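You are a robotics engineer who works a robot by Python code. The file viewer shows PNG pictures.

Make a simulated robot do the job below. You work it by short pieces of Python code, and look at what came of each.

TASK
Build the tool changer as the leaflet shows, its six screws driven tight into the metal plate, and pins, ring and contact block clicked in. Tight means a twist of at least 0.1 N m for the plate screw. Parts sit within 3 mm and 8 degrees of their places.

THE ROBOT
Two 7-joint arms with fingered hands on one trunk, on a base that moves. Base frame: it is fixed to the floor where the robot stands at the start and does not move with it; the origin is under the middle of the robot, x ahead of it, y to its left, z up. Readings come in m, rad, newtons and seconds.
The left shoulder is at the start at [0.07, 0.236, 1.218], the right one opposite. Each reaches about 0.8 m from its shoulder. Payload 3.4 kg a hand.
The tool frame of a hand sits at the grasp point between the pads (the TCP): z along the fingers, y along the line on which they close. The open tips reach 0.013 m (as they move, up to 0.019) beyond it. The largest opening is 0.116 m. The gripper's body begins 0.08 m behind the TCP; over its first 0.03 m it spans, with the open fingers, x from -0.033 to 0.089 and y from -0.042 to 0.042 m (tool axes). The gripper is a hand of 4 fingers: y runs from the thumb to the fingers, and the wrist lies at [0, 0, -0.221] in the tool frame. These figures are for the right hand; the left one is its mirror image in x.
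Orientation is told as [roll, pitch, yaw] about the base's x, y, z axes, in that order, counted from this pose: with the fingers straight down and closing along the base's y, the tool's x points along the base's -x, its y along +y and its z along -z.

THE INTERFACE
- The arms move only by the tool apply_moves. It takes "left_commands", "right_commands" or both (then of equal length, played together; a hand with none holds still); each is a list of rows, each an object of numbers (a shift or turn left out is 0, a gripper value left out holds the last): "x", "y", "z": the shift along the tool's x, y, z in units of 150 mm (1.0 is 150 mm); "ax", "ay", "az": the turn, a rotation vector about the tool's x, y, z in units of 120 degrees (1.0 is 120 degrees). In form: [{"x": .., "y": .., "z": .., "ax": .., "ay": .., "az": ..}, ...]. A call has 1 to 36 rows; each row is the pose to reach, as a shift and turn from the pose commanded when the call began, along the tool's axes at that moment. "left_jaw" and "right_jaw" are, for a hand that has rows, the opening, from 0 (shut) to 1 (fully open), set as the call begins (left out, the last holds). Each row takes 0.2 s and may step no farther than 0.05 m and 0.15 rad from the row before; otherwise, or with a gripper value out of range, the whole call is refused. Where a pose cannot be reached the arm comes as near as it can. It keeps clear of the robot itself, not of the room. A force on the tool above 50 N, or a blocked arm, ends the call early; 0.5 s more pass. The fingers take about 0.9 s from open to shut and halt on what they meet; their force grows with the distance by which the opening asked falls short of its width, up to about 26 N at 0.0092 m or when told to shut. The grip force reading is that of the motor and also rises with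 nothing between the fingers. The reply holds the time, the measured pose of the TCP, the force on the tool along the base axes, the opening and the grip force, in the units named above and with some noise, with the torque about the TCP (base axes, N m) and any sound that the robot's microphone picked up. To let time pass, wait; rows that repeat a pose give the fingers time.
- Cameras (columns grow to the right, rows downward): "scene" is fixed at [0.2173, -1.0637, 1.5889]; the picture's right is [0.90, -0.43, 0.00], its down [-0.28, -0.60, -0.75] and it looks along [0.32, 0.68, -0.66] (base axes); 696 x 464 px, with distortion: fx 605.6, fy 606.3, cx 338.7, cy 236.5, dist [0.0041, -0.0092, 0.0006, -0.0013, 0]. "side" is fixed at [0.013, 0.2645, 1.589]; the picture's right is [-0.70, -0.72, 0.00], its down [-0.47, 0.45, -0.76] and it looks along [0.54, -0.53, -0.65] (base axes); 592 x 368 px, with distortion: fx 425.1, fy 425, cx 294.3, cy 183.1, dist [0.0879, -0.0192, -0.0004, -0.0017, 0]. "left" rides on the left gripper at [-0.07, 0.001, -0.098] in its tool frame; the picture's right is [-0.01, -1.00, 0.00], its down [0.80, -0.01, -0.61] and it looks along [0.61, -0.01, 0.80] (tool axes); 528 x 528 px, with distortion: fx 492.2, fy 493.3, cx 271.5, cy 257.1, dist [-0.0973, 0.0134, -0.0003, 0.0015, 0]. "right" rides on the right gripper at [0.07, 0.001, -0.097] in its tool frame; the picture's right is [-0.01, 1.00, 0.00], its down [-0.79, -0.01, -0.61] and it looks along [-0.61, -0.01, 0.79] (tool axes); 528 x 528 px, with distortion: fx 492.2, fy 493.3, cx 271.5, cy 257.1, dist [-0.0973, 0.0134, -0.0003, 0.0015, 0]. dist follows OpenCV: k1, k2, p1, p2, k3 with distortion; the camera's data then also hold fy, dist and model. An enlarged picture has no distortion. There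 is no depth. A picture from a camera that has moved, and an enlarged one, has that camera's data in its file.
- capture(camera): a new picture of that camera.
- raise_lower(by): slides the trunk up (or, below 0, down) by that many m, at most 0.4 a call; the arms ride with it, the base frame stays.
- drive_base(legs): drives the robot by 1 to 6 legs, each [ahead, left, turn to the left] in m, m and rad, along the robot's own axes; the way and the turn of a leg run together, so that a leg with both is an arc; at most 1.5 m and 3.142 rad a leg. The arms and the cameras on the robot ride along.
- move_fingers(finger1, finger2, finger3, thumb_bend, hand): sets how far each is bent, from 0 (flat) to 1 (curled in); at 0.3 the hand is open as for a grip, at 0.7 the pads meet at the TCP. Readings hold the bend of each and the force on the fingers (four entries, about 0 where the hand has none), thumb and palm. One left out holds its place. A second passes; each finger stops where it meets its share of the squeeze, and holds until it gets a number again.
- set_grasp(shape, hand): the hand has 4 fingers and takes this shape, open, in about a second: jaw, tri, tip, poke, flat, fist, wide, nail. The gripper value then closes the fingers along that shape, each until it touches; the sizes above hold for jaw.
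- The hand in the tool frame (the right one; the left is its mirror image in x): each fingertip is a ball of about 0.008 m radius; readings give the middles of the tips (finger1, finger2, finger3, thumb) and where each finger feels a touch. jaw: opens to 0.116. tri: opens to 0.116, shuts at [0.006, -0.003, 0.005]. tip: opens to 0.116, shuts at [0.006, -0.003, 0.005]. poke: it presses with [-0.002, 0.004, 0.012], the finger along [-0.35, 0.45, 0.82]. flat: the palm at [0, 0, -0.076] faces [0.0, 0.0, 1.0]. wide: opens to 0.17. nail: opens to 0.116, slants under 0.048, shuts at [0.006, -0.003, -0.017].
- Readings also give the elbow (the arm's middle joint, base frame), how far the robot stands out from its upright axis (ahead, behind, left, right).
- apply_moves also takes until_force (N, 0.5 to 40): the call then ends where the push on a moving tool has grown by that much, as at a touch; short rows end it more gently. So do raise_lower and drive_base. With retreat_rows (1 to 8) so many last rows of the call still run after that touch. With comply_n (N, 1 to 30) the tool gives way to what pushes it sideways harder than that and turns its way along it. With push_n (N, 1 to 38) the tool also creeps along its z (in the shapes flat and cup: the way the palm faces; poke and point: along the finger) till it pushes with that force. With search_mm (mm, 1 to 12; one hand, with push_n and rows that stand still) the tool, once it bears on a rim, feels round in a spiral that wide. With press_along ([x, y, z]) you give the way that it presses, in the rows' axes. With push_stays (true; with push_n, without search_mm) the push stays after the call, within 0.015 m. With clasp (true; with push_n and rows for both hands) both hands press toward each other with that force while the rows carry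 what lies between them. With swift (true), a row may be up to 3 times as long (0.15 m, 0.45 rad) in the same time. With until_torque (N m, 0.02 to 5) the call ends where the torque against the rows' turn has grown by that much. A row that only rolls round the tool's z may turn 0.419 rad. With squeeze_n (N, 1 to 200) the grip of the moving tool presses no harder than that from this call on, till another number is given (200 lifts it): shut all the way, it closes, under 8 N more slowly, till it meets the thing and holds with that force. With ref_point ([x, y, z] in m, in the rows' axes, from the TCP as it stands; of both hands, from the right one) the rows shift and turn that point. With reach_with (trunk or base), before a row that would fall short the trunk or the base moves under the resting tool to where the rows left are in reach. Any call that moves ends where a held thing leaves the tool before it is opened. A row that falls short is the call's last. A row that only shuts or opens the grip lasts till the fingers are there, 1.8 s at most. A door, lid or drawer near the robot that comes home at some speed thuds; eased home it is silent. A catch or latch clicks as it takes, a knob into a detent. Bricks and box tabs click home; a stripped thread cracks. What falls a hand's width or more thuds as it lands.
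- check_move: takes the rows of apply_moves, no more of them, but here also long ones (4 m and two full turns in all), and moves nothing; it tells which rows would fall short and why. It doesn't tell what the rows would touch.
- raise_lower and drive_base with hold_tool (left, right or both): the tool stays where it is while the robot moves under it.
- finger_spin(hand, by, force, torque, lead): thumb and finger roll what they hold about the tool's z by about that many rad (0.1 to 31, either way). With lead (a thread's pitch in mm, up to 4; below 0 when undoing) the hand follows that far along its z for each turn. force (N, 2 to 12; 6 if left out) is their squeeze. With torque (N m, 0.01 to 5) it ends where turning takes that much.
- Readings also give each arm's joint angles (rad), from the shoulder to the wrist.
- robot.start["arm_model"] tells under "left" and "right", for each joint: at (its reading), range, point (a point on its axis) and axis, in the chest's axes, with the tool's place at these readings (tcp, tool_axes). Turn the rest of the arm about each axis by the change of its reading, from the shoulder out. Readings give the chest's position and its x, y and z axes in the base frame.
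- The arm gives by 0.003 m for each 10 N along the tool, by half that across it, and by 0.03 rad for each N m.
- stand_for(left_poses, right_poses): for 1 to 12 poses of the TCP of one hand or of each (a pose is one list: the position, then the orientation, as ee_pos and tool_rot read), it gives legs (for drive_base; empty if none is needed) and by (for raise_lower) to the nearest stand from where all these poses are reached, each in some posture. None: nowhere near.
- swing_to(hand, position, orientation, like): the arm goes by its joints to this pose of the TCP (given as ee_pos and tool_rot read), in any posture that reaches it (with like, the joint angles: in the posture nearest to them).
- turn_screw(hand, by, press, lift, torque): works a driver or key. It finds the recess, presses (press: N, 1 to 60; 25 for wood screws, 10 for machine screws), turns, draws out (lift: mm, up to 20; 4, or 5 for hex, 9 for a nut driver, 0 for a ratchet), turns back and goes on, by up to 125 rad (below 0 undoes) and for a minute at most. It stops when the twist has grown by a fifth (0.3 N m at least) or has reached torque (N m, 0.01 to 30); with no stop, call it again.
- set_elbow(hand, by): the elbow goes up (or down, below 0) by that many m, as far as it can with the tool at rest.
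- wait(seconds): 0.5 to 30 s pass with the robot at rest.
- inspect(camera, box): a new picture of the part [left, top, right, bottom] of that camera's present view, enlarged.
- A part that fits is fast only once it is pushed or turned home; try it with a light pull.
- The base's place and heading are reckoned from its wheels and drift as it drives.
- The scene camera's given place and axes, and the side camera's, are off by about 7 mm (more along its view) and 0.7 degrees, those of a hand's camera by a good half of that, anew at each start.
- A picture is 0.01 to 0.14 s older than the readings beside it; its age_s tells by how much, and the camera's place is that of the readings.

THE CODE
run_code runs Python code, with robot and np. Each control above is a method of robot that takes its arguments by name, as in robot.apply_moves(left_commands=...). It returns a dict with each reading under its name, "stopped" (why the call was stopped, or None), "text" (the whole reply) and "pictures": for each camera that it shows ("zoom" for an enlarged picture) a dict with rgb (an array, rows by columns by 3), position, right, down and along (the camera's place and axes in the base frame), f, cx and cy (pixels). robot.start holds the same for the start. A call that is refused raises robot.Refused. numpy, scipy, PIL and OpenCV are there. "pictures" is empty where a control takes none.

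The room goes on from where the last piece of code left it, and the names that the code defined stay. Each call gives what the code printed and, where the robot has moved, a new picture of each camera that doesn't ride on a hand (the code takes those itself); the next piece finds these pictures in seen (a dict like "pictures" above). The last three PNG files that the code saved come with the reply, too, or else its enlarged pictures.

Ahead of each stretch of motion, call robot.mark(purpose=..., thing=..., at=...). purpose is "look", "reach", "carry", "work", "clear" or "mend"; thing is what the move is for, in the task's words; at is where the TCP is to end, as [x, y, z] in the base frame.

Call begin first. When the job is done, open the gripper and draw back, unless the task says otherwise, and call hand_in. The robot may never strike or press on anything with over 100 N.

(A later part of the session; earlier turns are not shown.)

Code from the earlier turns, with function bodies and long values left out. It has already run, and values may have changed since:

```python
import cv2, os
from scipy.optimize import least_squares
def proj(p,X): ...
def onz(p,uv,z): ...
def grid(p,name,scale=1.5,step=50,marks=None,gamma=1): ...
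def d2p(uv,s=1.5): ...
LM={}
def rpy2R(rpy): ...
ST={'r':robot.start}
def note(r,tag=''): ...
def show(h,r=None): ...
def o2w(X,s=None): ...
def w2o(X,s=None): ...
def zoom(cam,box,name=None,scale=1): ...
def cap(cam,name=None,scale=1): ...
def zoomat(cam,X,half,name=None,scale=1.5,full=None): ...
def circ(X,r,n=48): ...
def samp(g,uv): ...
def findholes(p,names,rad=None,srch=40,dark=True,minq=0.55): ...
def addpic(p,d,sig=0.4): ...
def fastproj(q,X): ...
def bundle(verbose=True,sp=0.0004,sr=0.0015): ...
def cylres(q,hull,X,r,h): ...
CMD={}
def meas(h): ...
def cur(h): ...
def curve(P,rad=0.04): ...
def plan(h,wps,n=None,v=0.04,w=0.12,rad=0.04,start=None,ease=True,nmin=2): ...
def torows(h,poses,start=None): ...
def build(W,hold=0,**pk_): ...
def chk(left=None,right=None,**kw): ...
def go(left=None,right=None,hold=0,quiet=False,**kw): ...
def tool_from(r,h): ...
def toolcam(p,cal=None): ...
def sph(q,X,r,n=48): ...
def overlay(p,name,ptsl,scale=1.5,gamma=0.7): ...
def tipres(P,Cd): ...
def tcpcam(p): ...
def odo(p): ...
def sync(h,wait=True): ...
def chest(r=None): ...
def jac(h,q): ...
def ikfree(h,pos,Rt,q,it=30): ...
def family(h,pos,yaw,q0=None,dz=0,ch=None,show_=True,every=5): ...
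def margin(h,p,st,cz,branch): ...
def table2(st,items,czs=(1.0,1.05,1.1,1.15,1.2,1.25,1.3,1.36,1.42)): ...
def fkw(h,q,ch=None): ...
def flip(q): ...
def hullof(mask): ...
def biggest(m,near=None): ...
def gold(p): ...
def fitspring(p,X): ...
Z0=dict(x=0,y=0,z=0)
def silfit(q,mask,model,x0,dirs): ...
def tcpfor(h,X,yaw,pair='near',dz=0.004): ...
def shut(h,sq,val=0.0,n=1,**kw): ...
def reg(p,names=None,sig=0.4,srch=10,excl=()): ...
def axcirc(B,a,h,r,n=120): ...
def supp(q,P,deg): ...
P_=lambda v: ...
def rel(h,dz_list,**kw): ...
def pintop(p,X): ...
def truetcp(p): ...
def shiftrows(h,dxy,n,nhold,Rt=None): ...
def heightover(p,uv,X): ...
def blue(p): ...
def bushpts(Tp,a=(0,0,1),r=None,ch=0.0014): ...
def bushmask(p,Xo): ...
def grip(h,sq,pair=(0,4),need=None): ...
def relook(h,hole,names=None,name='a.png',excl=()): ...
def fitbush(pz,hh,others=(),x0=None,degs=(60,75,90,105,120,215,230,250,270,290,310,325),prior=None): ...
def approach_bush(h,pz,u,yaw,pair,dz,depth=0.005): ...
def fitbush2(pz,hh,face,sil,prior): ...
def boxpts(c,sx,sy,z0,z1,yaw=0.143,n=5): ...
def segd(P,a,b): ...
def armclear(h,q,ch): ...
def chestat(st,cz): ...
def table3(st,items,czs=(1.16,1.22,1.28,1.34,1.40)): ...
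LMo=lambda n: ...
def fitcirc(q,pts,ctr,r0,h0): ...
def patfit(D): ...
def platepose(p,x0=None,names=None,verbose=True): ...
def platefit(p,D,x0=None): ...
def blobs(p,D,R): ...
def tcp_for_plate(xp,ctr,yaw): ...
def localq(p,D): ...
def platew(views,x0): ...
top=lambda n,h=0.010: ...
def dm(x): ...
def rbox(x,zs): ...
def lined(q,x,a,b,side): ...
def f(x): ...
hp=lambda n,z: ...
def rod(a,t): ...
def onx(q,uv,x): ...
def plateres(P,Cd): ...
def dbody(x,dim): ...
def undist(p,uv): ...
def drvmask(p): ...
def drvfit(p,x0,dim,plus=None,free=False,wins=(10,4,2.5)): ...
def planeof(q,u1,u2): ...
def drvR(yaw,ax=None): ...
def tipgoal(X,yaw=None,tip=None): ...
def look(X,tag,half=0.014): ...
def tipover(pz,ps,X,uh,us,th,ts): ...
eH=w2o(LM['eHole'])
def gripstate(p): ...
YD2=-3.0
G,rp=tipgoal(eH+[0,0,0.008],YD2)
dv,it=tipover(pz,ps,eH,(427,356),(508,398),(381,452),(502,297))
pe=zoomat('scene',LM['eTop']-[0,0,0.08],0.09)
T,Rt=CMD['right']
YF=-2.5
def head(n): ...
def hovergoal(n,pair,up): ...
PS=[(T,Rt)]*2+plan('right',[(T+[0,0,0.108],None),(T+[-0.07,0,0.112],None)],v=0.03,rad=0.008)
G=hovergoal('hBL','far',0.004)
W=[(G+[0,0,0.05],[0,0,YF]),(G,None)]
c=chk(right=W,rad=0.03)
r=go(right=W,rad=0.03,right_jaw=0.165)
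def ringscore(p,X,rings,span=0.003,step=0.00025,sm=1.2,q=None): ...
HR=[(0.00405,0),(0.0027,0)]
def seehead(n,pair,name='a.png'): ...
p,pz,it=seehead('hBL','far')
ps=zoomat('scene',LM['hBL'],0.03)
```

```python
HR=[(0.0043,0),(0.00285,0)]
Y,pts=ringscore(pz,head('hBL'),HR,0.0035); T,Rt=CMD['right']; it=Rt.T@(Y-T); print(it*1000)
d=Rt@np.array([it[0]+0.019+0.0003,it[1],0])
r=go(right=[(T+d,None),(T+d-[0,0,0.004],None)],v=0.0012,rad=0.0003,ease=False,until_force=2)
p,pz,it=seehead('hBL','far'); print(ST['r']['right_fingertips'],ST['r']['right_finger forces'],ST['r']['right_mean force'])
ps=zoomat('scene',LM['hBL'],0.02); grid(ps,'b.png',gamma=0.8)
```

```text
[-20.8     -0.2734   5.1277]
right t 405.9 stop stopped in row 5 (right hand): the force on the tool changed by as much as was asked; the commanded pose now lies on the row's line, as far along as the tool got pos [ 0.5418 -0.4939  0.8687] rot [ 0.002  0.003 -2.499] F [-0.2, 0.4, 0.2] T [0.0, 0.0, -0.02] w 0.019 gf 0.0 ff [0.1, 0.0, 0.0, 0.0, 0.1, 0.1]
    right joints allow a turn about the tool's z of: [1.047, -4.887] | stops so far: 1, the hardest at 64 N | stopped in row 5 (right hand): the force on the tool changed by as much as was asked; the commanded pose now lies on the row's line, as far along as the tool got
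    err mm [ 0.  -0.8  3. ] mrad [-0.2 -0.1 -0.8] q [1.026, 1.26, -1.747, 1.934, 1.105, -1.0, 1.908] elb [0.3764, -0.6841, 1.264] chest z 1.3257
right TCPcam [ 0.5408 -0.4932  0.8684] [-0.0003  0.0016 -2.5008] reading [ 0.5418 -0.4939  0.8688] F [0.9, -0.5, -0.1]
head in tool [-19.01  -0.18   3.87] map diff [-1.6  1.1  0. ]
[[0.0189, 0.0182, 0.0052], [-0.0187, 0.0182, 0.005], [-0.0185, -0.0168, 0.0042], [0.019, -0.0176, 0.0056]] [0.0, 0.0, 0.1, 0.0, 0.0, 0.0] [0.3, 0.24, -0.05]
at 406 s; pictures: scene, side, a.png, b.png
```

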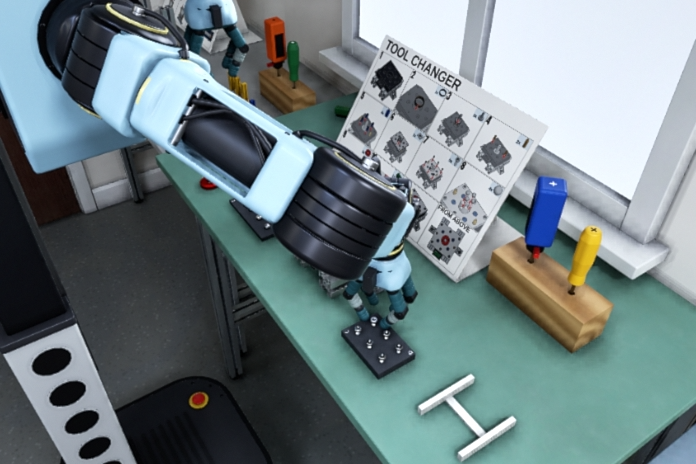

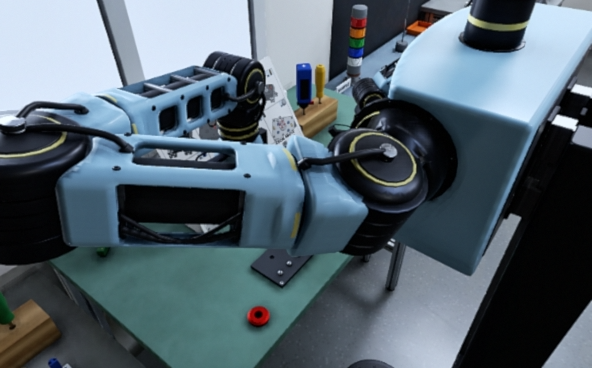

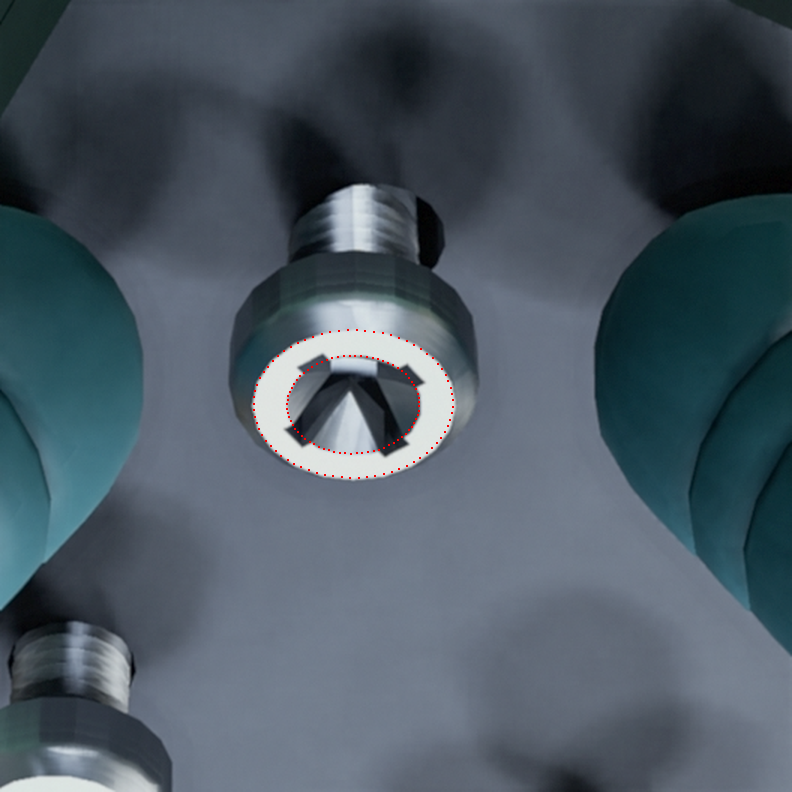

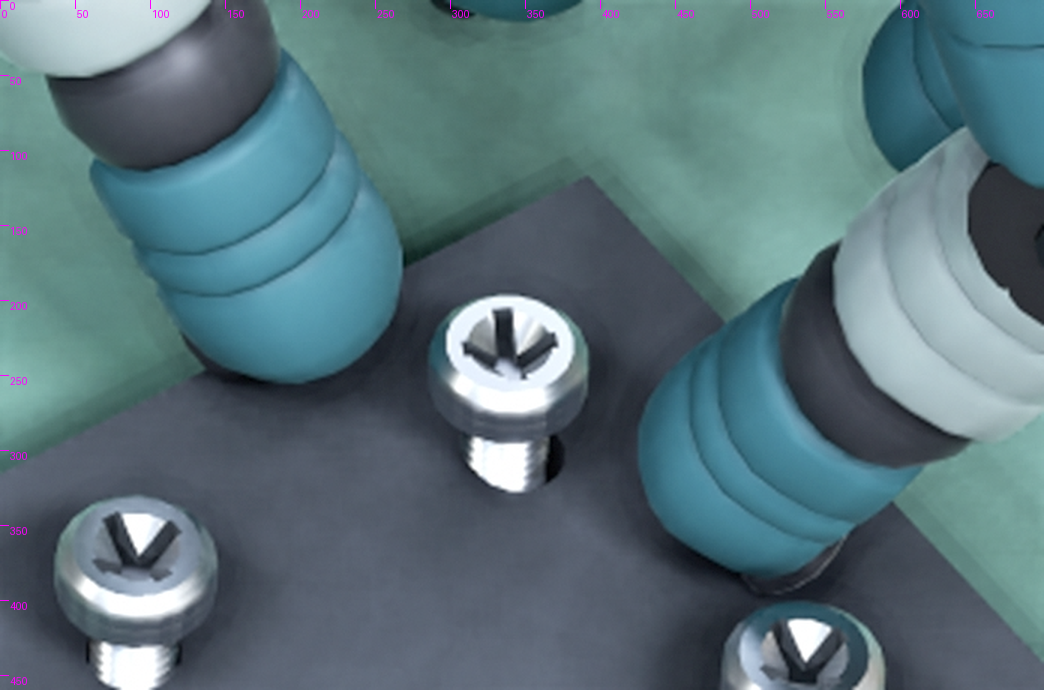

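```python
r=grip('right',5,pair=(1,2))
p=sync('right',wait=False); T,Rt=CMD['right']
robot.mark(purpose='carry',thing='screw',at=[float(v) for v in tcpfor('right',w2o(LM['PBL'])+[0,0,0.015],YF,'far',0)])
r=go(right=[(T+[0,0,0.016],None)],v=0.004); Tc=CMD['right']
p=sync('right'); T,Rt=CMD['right']; print(ST['r']['right_fingertips'],ST['r']['right_finger forces'])
Xs=T+Rt@np.array([-0.019,0,0.012])
pz=zoomat('right',o2w(Xs),0.017,full=p); grid(pz,'a.png',gamma=0.8)
ps=zoomat('scene',o2w(Xs),0.02); grid(ps,'b.png',gamma=0.8)
```

```text
right t 408.3 stop None pos [ 0.5417 -0.4939  0.8689] rot [ 0.002  0.005 -2.499] F [-0.5, -0.3, 0.5] T [-0.01, -0.02, 0.01] w 0.0006 gf 5.5 ff [0.1, 5.3, 5.2, 0.0, 0.0, 0.0]
    right joints allow a turn about the tool's z of: [1.047, -4.887] | stops so far: 1, the hardest at 64 N
   tips [[0.0189, 0.0065, 0.0032], [-0.0186, 0.0112, 0.0048], [-0.0193, -0.0102, 0.0048], [0.0195, -0.0056, 0.0041]] touch [None, [-0.0195, 0.0055, 0.005], [-0.0192, -0.005, 0.0053], None]
right TCPcam [ 0.5404 -0.4938  0.8684] [-0.0003  0.0014 -2.5006] reading [ 0.5417 -0.4939  0.8689] F [-0.5, -0.3, 0.5]
right t 410.5 stop None pos [ 0.5424 -0.4943  0.8831] rot [ 0.002  0.005 -2.499] F [0.1, -0.8, -0.1] T [-0.01, 0.04, 0.01] w 0.0006 gf 5.0 ff [0.0, 5.0, 5.1, 0.0, 0.0, 0.1]
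    right joints allow a turn about the tool's z of: [1.047, -4.887] | stops so far: 1, the hardest at 64 N
    err mm [ 2.  -0.5 -1.3] mrad [ 0.3 -4.3  1.6] q [1.044, 1.288, -1.728, 1.974, 1.122, -1.033, 1.901] elb [0.3711, -0.6918, 1.2694] chest z 1.3257
right TCPcam [ 0.5426 -0.4949  0.8826] [ 0.0012  0.001  -2.4975] reading [ 0.5425 -0.4946  0.8833] F [0.5, -0.1, -0.1]
[[0.0189, 0.0065, 0.0032], [-0.0186, 0.0112, 0.0048], [-0.0193, -0.0102, 0.0048], [0.0195, -0.0056, 0.0041]] [0.0, 4.9, 5.0, 0.0, 0.1, 0.0]
at 411 s; pictures: scene, side, a.png, b.png
```

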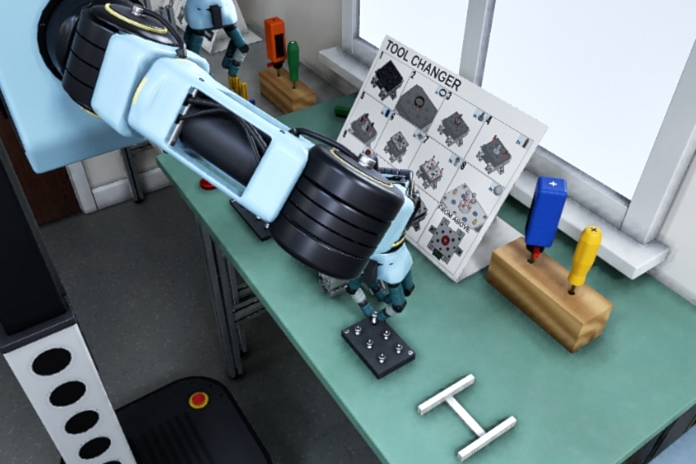

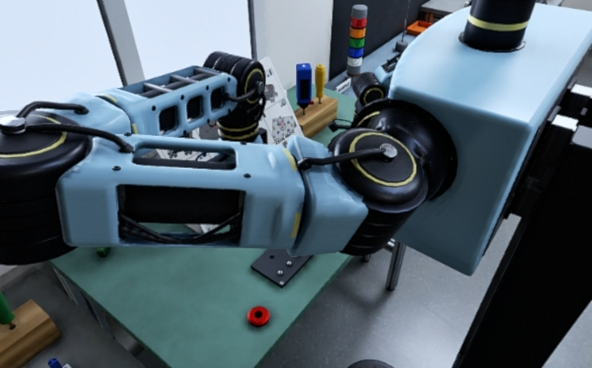

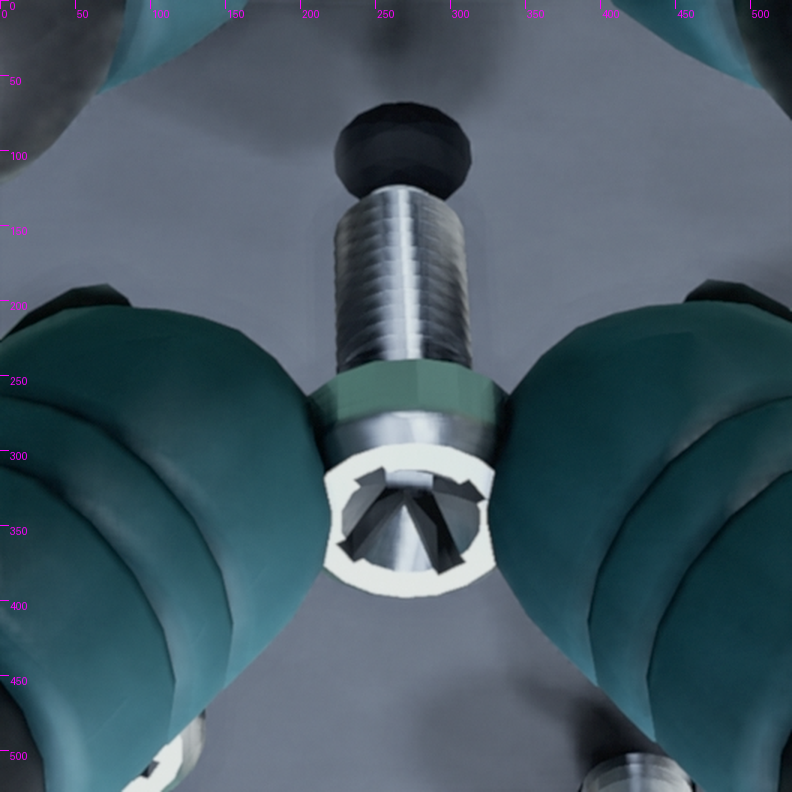

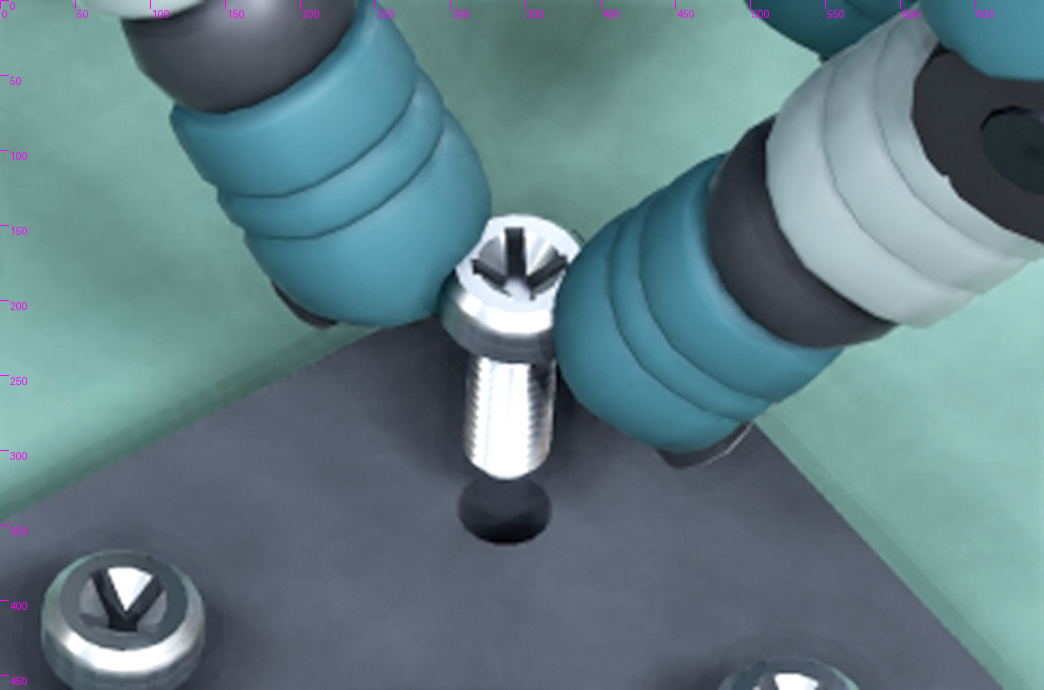

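```python
def shiftq(p,X,u):
    q=odo(p)
    def mk(x):
        qq=dict(q); qq['position']=q['position']+x[0]*q['right']+x[1]*q['down']; return qq
    s=least_squares(lambda x:proj(mk(x),X)[0]-d2p(u),[0,0],x_scale=1e-3); return mk(s.x)
RS=0.0029
def screwfit(views,x0,L=None):
    """views: (camera, head centre, (left,right) of the shank near its end, (deg,pixel) of the end); display px"""
    def f(x):
        a=[x[3],x[4],1]; Ls=x[5]; out=[]
        End=np.concatenate([axcirc(x[:3],a,-Ls,RS-0.0009),axcirc(x[:3],a,-Ls+0.0009,RS)])
        for q,hc,lr,(deg,val) in views:
            if hc is not None: out+=list(proj(q,x[:3])[0]-d2p(hc))
            if lr is not None: out.append((supp(q,End,0)-supp(q,End,180))/2-P_(np.mean(lr)))
            out.append(np.sign(np.sin(np.radians(deg)))*supp(q,End,deg)-P_(val))
        return np.array(out+[x[3]/0.1,x[4]/0.1,(Ls-(L or 0.02))/(0.0001 if L else 0.02)])
    s=least_squares(f,[*x0,0,0,L or 0.02],x_scale=1e-3); x=s.x; a=np.array([x[3],x[4],1]); a/=np.linalg.norm(a)
    print('screw lean',np.round(x[3:5]*1000,0),'len',round(x[5]*1000,2),'res',np.round(s.fun,1)); return x[:3],x[:3]-a*x[5]
Xh=np.r_[head('hBL')[:2],0.8537]
qh=shiftq(pz,Xh,(402,153)); qs=shiftq(ps,Xh,(505,509))
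tp_,en_=screwfit([(qh,(410,520),(335,466),(270,186)),(qs,(518,263),(464,550),(90,478))],Xh+[0,0,0.025])
Tt=T+qh['position']-odo(pz)['position']
print('head in tool',Rt.T@(tp_-Tt)*1000,'end in tool',Rt.T@(en_-Tt)*1000,'end-hole',(en_-Xh)*1000)
print('shank dia',np.linalg.norm(onz(qh,d2p((335,300)),en_[2]+0.007)-onz(qh,d2p((470,300)),en_[2]+0.007)),'hole',np.linalg.norm(onz(qh,d2p((334,153)),0.8537)-onz(qh,d2p((471,153)),0.8537)))
```

```text
screw lean [  0. -12.] len 19.71 res [-0.7  0.2 -0.1  0.   1.2  0.4  0.2  0.1  0.  -0.1 -0. ]
head in tool [-18.7115   0.4598   3.7677] end in tool [-18.5967   0.24    23.4796] end-hole [-0.0245  0.1627  5.5671]
shank dia 0.005920622552924768 hole 0.006432699017624308
at 411 s; pictures: none, as the robot has not moved
```

```python
END=np.array([-0.0186,0.0003,0.0235])
def holegoal(n,up,end=None): return w2o(LM[n])+[0,0,up]-rpy2R([0,0,YF])@(END if end is None else end)
def carry(n,end=None,zc=0.98):
    T,Rt=cur('right'); G=holegoal(n,0.004,end)
    W=[([T[0]+0.12*(G[0]-T[0]),T[1]+0.12*(G[1]-T[1]),zc],[0,0,YF]),([G[0],G[1],zc],None),(G,None)]
    c=chk(right=W,rad=0.022,v=0.03); assert 'every row' in c['text']
    return go(right=W,rad=0.022,v=0.03)
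def seehole(n,tag,up=0.005,half=0.015):
    p=sync('right'); Xw=LM[n]+[0,0,up]; pz=zoomat('right',Xw,half,full=p); ps=zoomat('scene',Xw,half*1.15)
    grid(pz,'a.png',gamma=0.9); grid(ps,'b.png',gamma=0.9); print(ST['r']['right_finger forces']); return p,pz,ps
r=carry('PBL'); p,pz,ps=seehole('PBL','b1'); pl=zoomat('left',LM['PBL']+[0,0,0.006],0.02); grid(pl,'c.png')
```

```text
13 rows: every row is in reach
right fingertips at the last pose, as now bent (base frame): [[0.627, -0.265, 0.942], [0.599, -0.291, 0.941], [0.586, -0.273, 0.941], [0.62, -0.255, 0.942]]
right t 414.2 stop None pos [ 0.6063 -0.2701  0.9444] rot [ 0.002  0.    -2.501] F [-0.1, 0.3, 0.1] T [0.05, -0.01, 0.02] w 0.0005 gf 5.2 ff [0.0, 4.9, 5.0, 0.0, 0.1, 0.0]
    right joints allow a turn about the tool's z of: [0.873, -5.236] | stops so far: 1, the hardest at 64 N
    err mm [-2.4  0.6 -1. ] mrad [-1.6 -1.2 -1. ] q [1.204, 0.593, -1.604, 1.679, 1.234, -1.372, 2.204] elb [0.4895, -0.5442, 1.2354] chest z 1.3248
right TCPcam [ 0.6067 -0.2699  0.9454] [ 0.0009  0.0005 -2.4998] reading [ 0.606  -0.2701  0.9446] F [0.0, 0.6, 0.2]
[0.1, 5.0, 4.8, 0.0, 0.1, 0.0]
at 415 s; pictures: scene, side, a.png, b.png, c.png
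```

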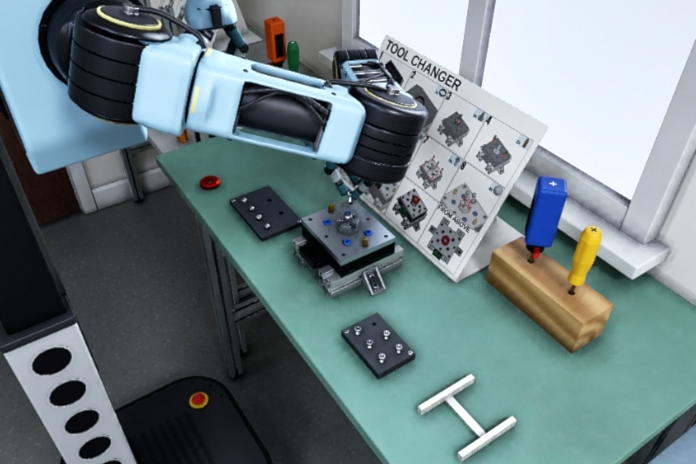

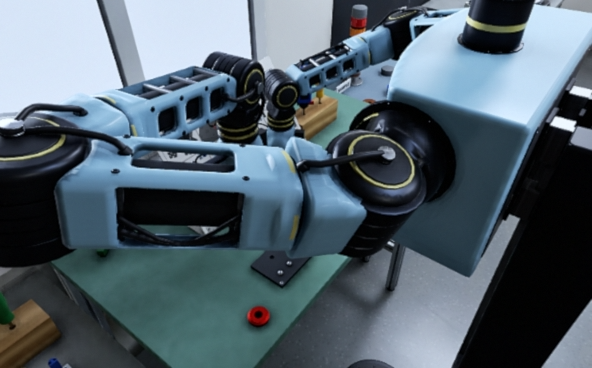

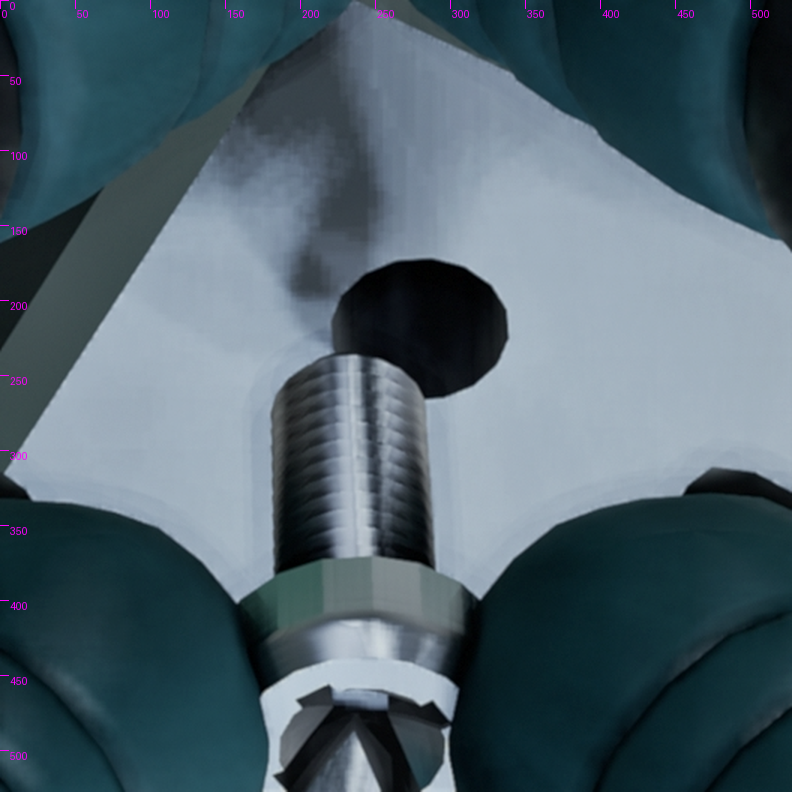

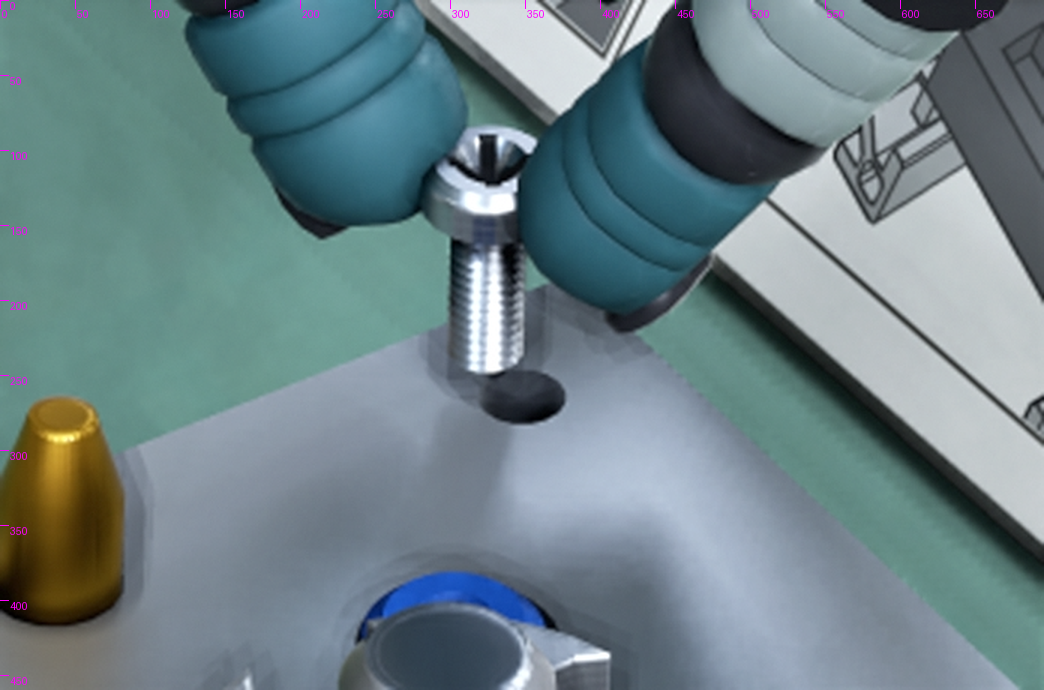

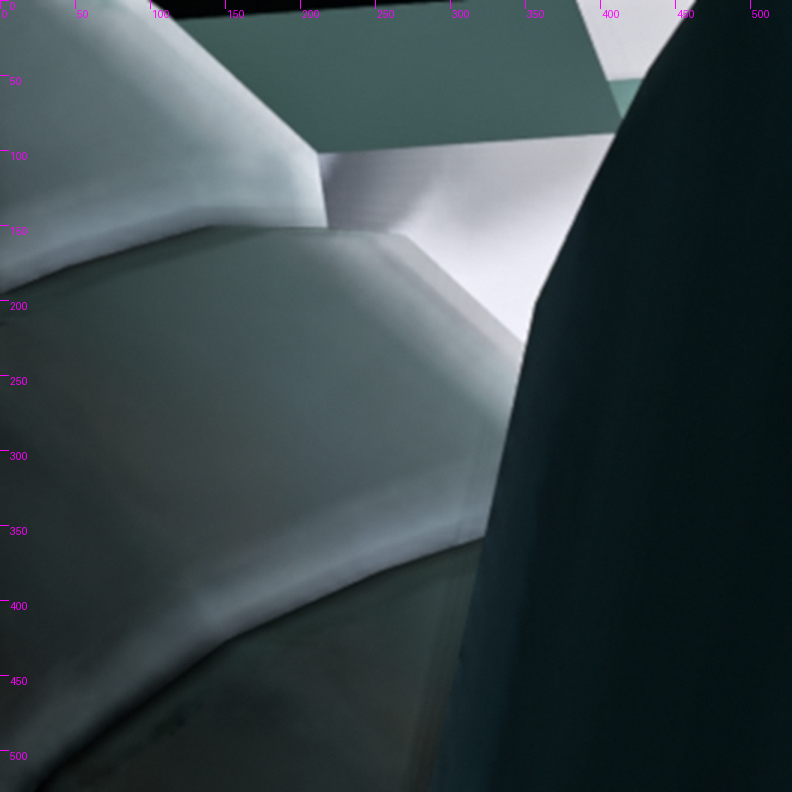

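```python
def offs(n,pz,ps,uh,hv,us,sv):
    X=w2o(LM[n]); views=[(shiftq(pz,X,uh),*hv)]+([(shiftq(ps,X,us),*sv)] if us is not None else [])
    tp_,en_=screwfit(views,X+[0,0,0.023],0.0198); T,Rt=CMD['right']; Tt=T+views[0][0]['position']-odo(pz)['position']
    print('end-hole',np.round((en_-X)*1000,2),'end in tool',np.round(Rt.T@(en_-Tt)*1000,1)); return en_-X
dv=offs('PBL',pz,ps,(420,328),((362,752),(272,428),(270,354)),(523,397),((488,157),(449,524),(90,374)))
T,Rt=CMD['right']
r=go(right=[(T+[-dv[0],-dv[1],-(dv[2]-0.002)],None)],v=0.002,until_force=3)
p,pz,ps=seehole('PBL','b1',up=0.008)
```

```text
screw lean [ -0. -14.] len 19.76 res [-0.9  0.5 -0.2 -0.1  2.1  0.4  0.3  0.4 -0.  -0.1 -0.4]
end-hole [-2.37  1.71  3.37] end in tool [-18.8   0.3  23.8]
right t 415.7 stop None pos [ 0.6104 -0.272   0.9454] rot [ 0.002  0.    -2.501] F [-0.1, 0.1, -0.3] T [0.03, -0.04, 0.03] w 0.0005 gf 5.6 ff [0.0, 4.9, 5.0, 0.1, 0.0, 0.0]
    right joints allow a turn about the tool's z of: [0.873, -5.236] | stops so far: 1, the hardest at 64 N
    err mm [ 1.3 -0.3  1.4] mrad [-1.2 -0.3 -1.2] q [1.204, 0.595, -1.6, 1.672, 1.236, -1.372, 2.194] elb [0.4895, -0.5442, 1.2354] chest z 1.3248
right TCPcam [ 0.6101 -0.2706  0.9447] [ 0.0001 -0.0008 -2.4994] reading [ 0.6105 -0.272   0.9454] F [-0.4, -0.2, -0.5]
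[0.0, 4.9, 4.8, 0.0, 0.0, 0.1]
at 416 s; pictures: scene, side, a.png, b.png
```

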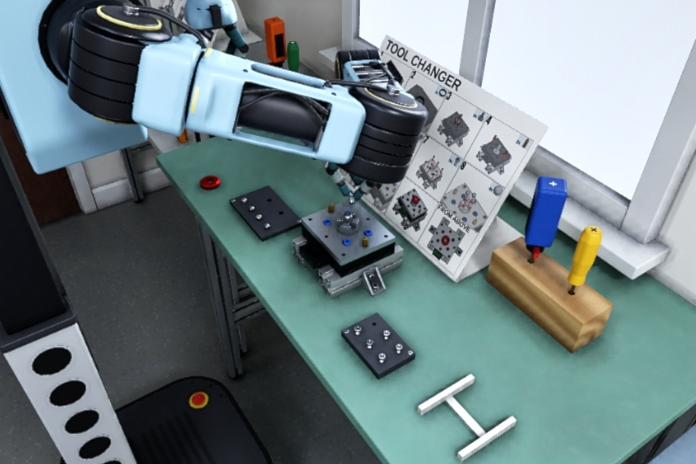

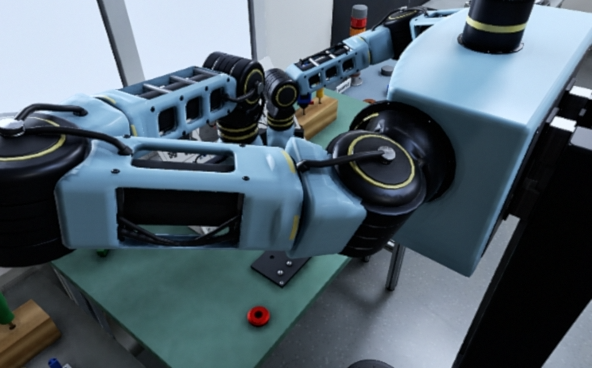

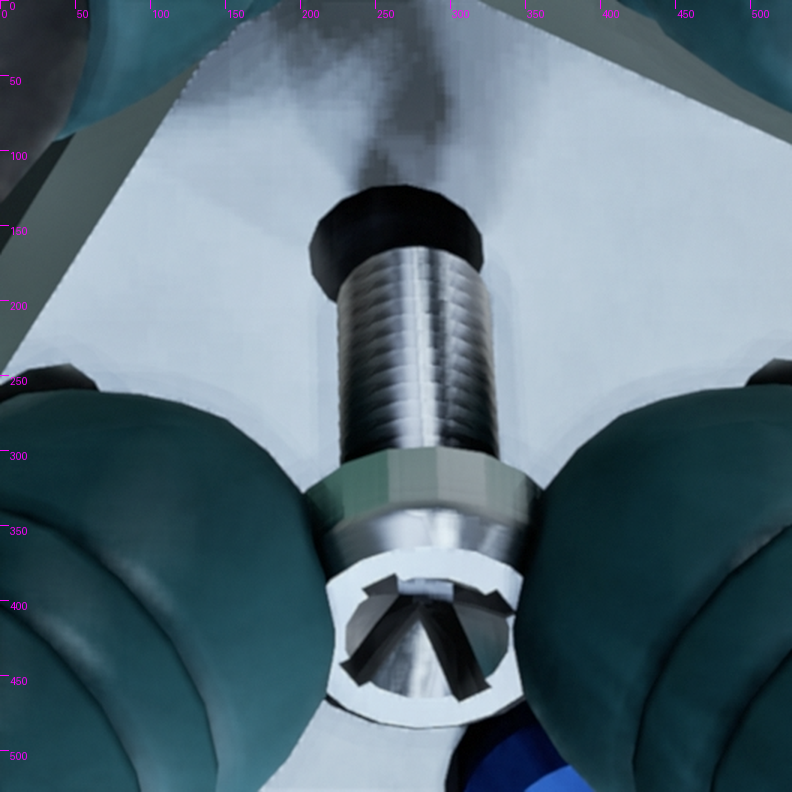

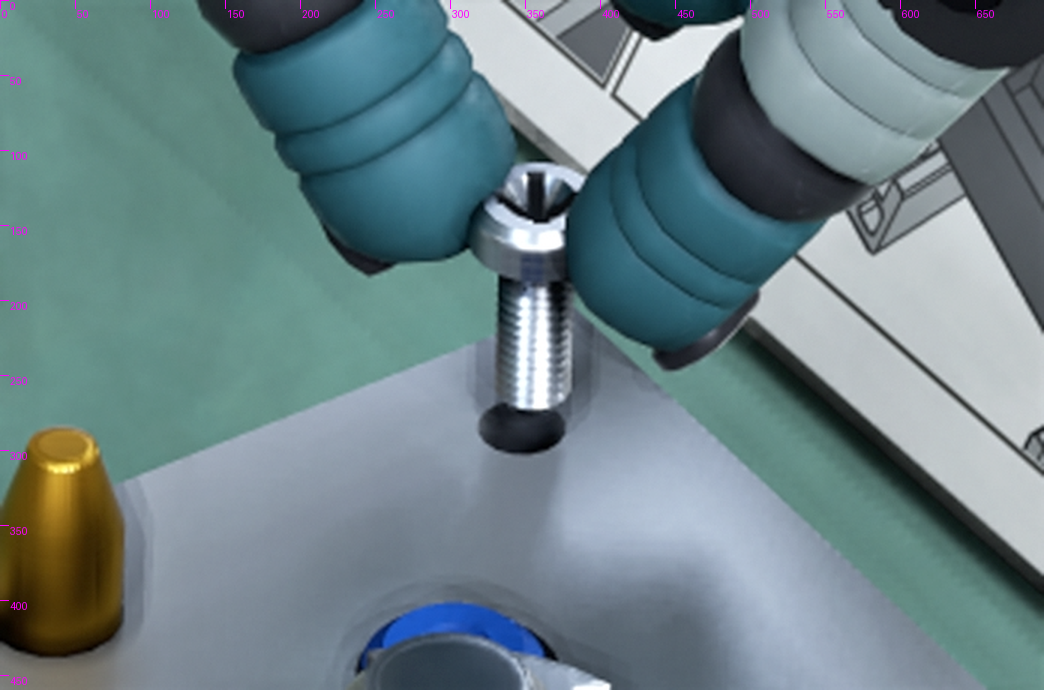

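```python
dv=offs('PBL',pz,ps,(396,254),((427,637),(337,493),(270,247)),(521,427),((536,193),(497,571),(90,410)))
T,Rt=CMD['right']; d=np.array([-dv[0],-dv[1],0])*0.8
robot.mark(purpose='work',thing='screw',at=[float(v) for v in T+d-[0,0,0.012]])
r=go(right=[(T+d-[0,0,0.001],None),(T+d-[0,0,dv[2]+0.0045],None)],v=0.0013,rad=0.0003,ease=False,until_force=2)
p,pz,ps=seehole('PBL','b1',up=0.008); print(ST['r']['right_mean force'])
```

```text
screw lean [ 6. -9.] len 19.73 res [-0.8  0.6  0.2 -0.4  1.9  0.  -0.6  0.5  0.1 -0.1 -0.7]
end-hole [ 0.84 -0.28  3.1 ] end in tool [-18.9   0.3  24. ]
right t 418.1 stop None pos [ 0.6103 -0.272   0.9382] rot [ 0.001  0.002 -2.5  ] F [0.1, 0.2, -0.4] T [-0.02, 0.01, 0.01] w 0.0005 gf 4.7 ff [0.1, 4.9, 4.9, 0.0, 0.0, 0.0]
    right joints allow a turn about the tool's z of: [0.873, -5.236] | stops so far: 1, the hardest at 64 N
    err mm [ 0.9 -1.6  1.1] mrad [ 1.  -2.7 -0.6] q [1.192, 0.59, -1.606, 1.658, 1.225, -1.36, 2.19] elb [0.4908, -0.5449, 1.2332] chest z 1.3248
right TCPcam [ 0.6094 -0.2705  0.9377] [ 0.0008 -0.0007 -2.4999] reading [ 0.6104 -0.2719  0.9381] F [0.4, 0.3, 0.2]
[0.0, 4.9, 4.9, 0.0, 0.0, 0.0]
[-0.11, -0.02, 0.11]
at 419 s; pictures: scene, side, a.png, b.png
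```

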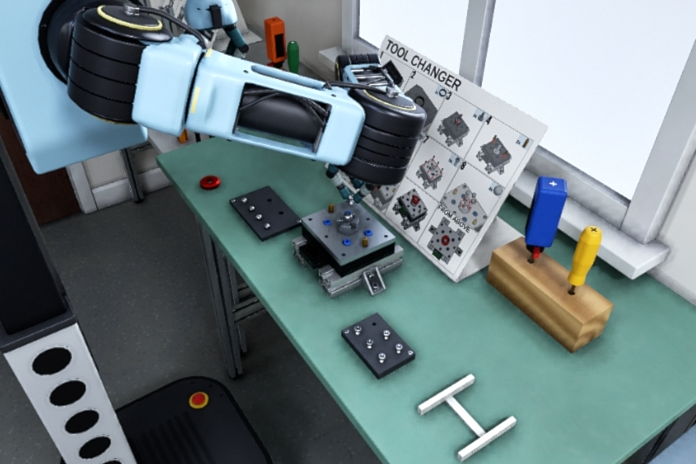

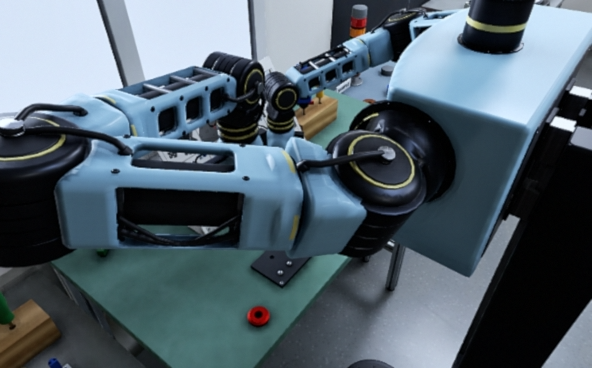

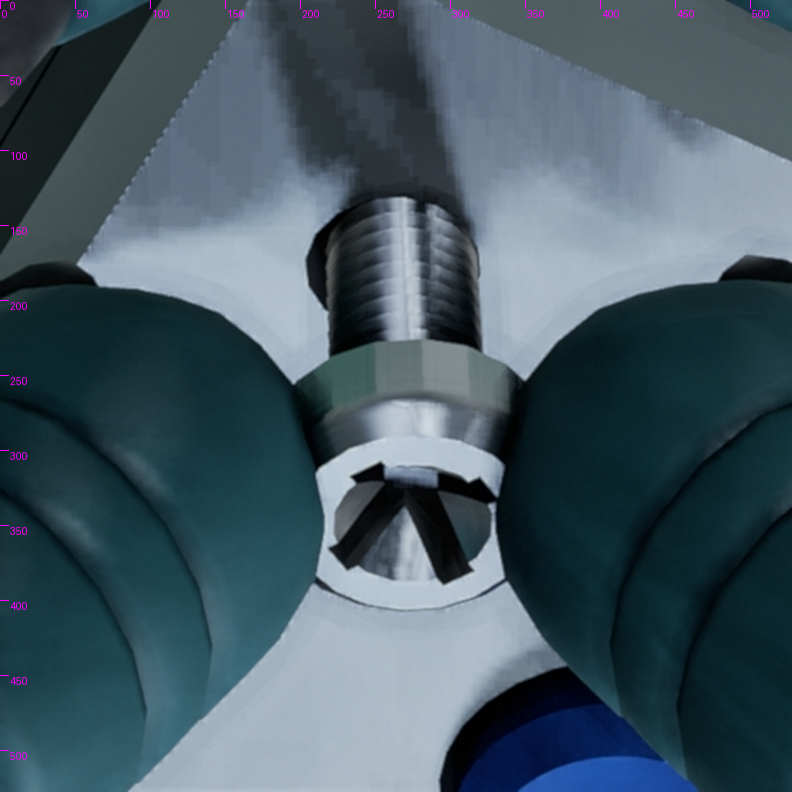

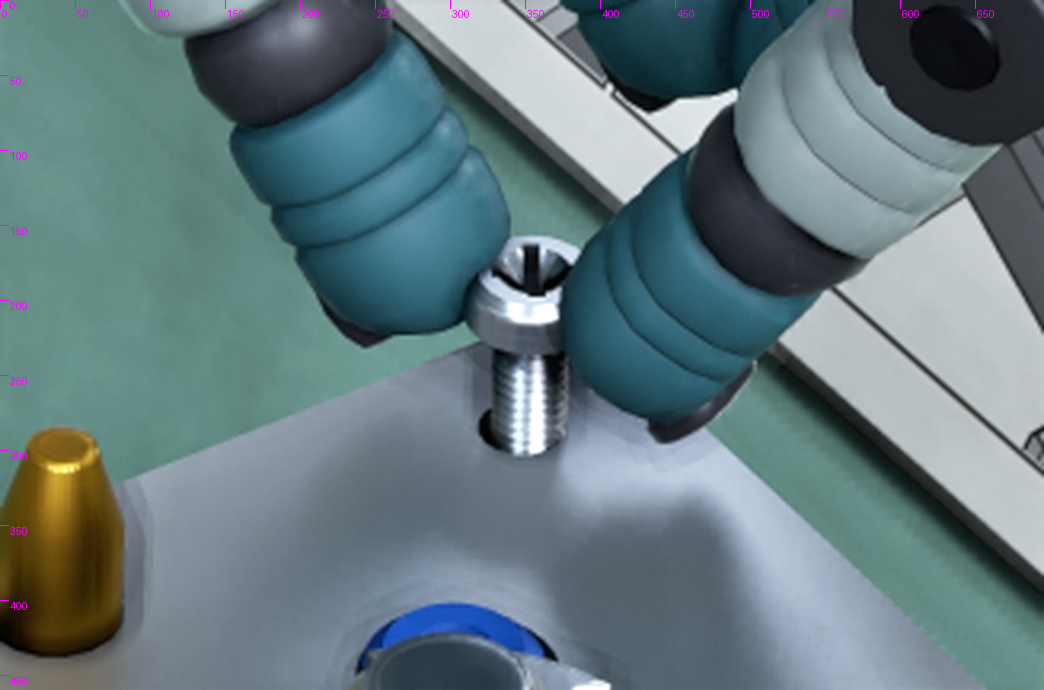

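```python
T,Rt=CMD['right']
r=go(right=[(T+[-0.0004,0.0002,-0.0055],None)],v=0.0014,ease=False,until_force=2)
p,pz,ps=seehole('PBL','b1',up=0.008); print(ST['r']['right_mean force'],ST['r']['right_fingertips'])
```

```text
right t 419.7 stop None pos [ 0.6083 -0.2715  0.9314] rot [ 0.001  0.001 -2.501] F [-0.4, 0.9, 0.4] T [0.03, 0.07, -0.03] w 0.0005 gf 4.9 ff [0.0, 4.7, 6.9, 0.0, 0.0, 0.0]
    right joints allow a turn about the tool's z of: [0.873, -5.236] | stops so far: 1, the hardest at 64 N
    err mm [-0.7 -1.2 -0.8] mrad [ 0.8 -1.5 -1.1] q [1.183, 0.585, -1.609, 1.649, 1.218, -1.349, 2.189] elb [0.4915, -0.5446, 1.2299] chest z 1.3248
right TCPcam [ 0.6091 -0.2723  0.9328] [-0.0005 -0.0023 -2.4994] reading [ 0.6084 -0.2716  0.9314] F [-2.2, 1.8, 0.6]
[0.1, 4.8, 7.4, 0.0, 0.1, 0.1]
[-0.82, 0.94, 1.28] [[0.0189, 0.0065, 0.0032], [-0.0195, 0.0108, 0.0033], [-0.0193, -0.0102, 0.0048], [0.0195, -0.0056, 0.0041]]
at 420 s; pictures: scene, side, a.png, b.png
```

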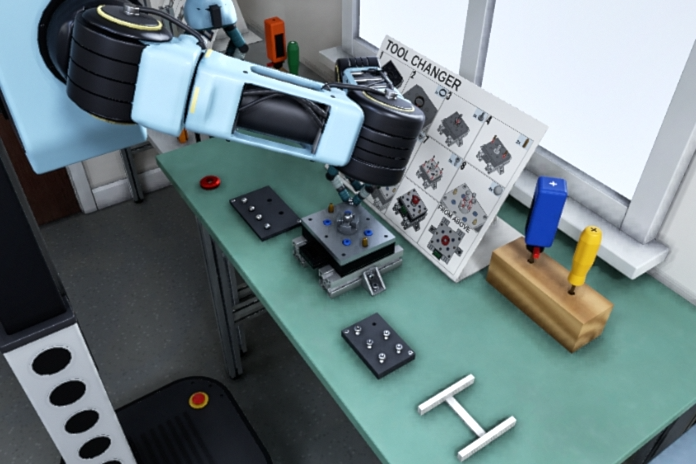

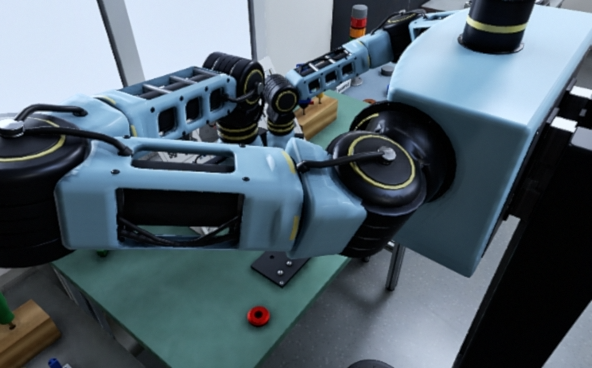

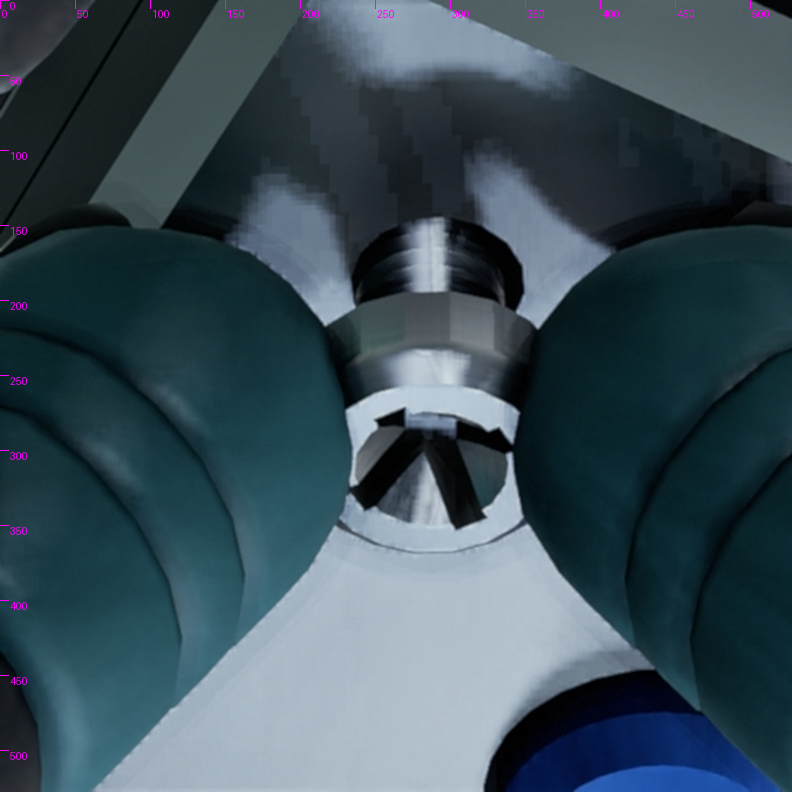

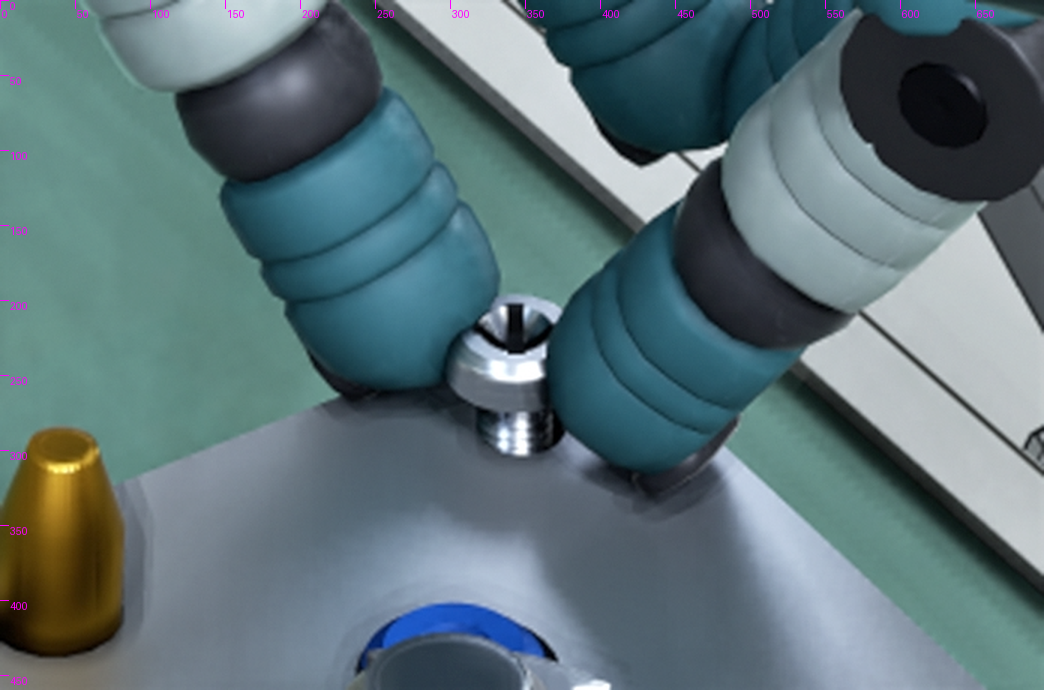

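```python
def release_and_reach(n,pair,zc=0.975,up=0.005):
    T,Rt=cur('right'); G=hovergoal(n,pair,up)
    W=[([T[0],T[1],zc],[0,0,YF]),([G[0]+0.12*(T[0]-G[0]),G[1]+0.12*(T[1]-G[1]),zc],None),(G+[0,0,0.03],None),(G,None)]
    PS=[(T,Rt)]+plan('right',W,rad=0.02,v=0.035); rows=torows('right',PS)
    c=robot.check_move(right_commands=rows); assert 'every row' in c['text'],c['text']
    robot.mark(purpose='reach',thing='screw',at=[float(v) for v in G-[0,0,up]])
    r=note(robot.apply_moves(right_commands=rows,right_jaw=0.165)); CMD['right']=PS[-1]; show('right'); print(len(rows),'rows, err',np.round((np.array(r['right_ee_pos'])-G)*1000,1)); return r
T,Rt=CMD['right']
robot.mark(purpose='clear',thing='screw',at=[float(v) for v in T])
r=note(robot.apply_moves(right_commands=[Z0],right_jaw=0.165)); show('right')
r=release_and_reach('hBM','far')
p,pz,it=seehead('hBM','far')
ps=zoomat('scene',LM['PBL']+[0,0,0.004],0.03); grid(ps,'b.png',gamma=0.9)
```

```text
right t 421.4 stop None pos [ 0.6085 -0.2718  0.9311] rot [ 0.003  0.001 -2.501] F [0.6, 0.4, 0.9] T [-0.05, 0.0, 0.0] w 0.0193 gf 0.0 ff [0.0, 1.6, 0.1, 0.0, 0.1, 0.1]
    right joints allow a turn about the tool's z of: [0.873, -5.236] | stops so far: 1, the hardest at 64 N
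right t 424.7 stop None pos [ 0.5458 -0.5264  0.8733] rot [ 0.001  0.001 -2.501] F [0.1, -0.1, -0.1] T [0.01, -0.06, 0.01] w 0.0192 gf 0.1 ff [0.1, 0.1, 0.1, 0.0, 0.0, 0.0]
    right joints allow a turn about the tool's z of: [1.222, -4.712] | stops so far: 1, the hardest at 64 N
14 rows, err [-1.  -0.5  0.1]
right TCPcam [ 0.546 -0.526  0.873] [ 0.0009 -0.0001 -2.4991] reading [ 0.5457 -0.5265  0.8732] F [-0.1, 0.2, 0.1]
head in tool [-19.28   0.58   8.52] map diff [-0.6 -0.8  0. ]
at 425 s; pictures: scene, side, a.png, b.png
```

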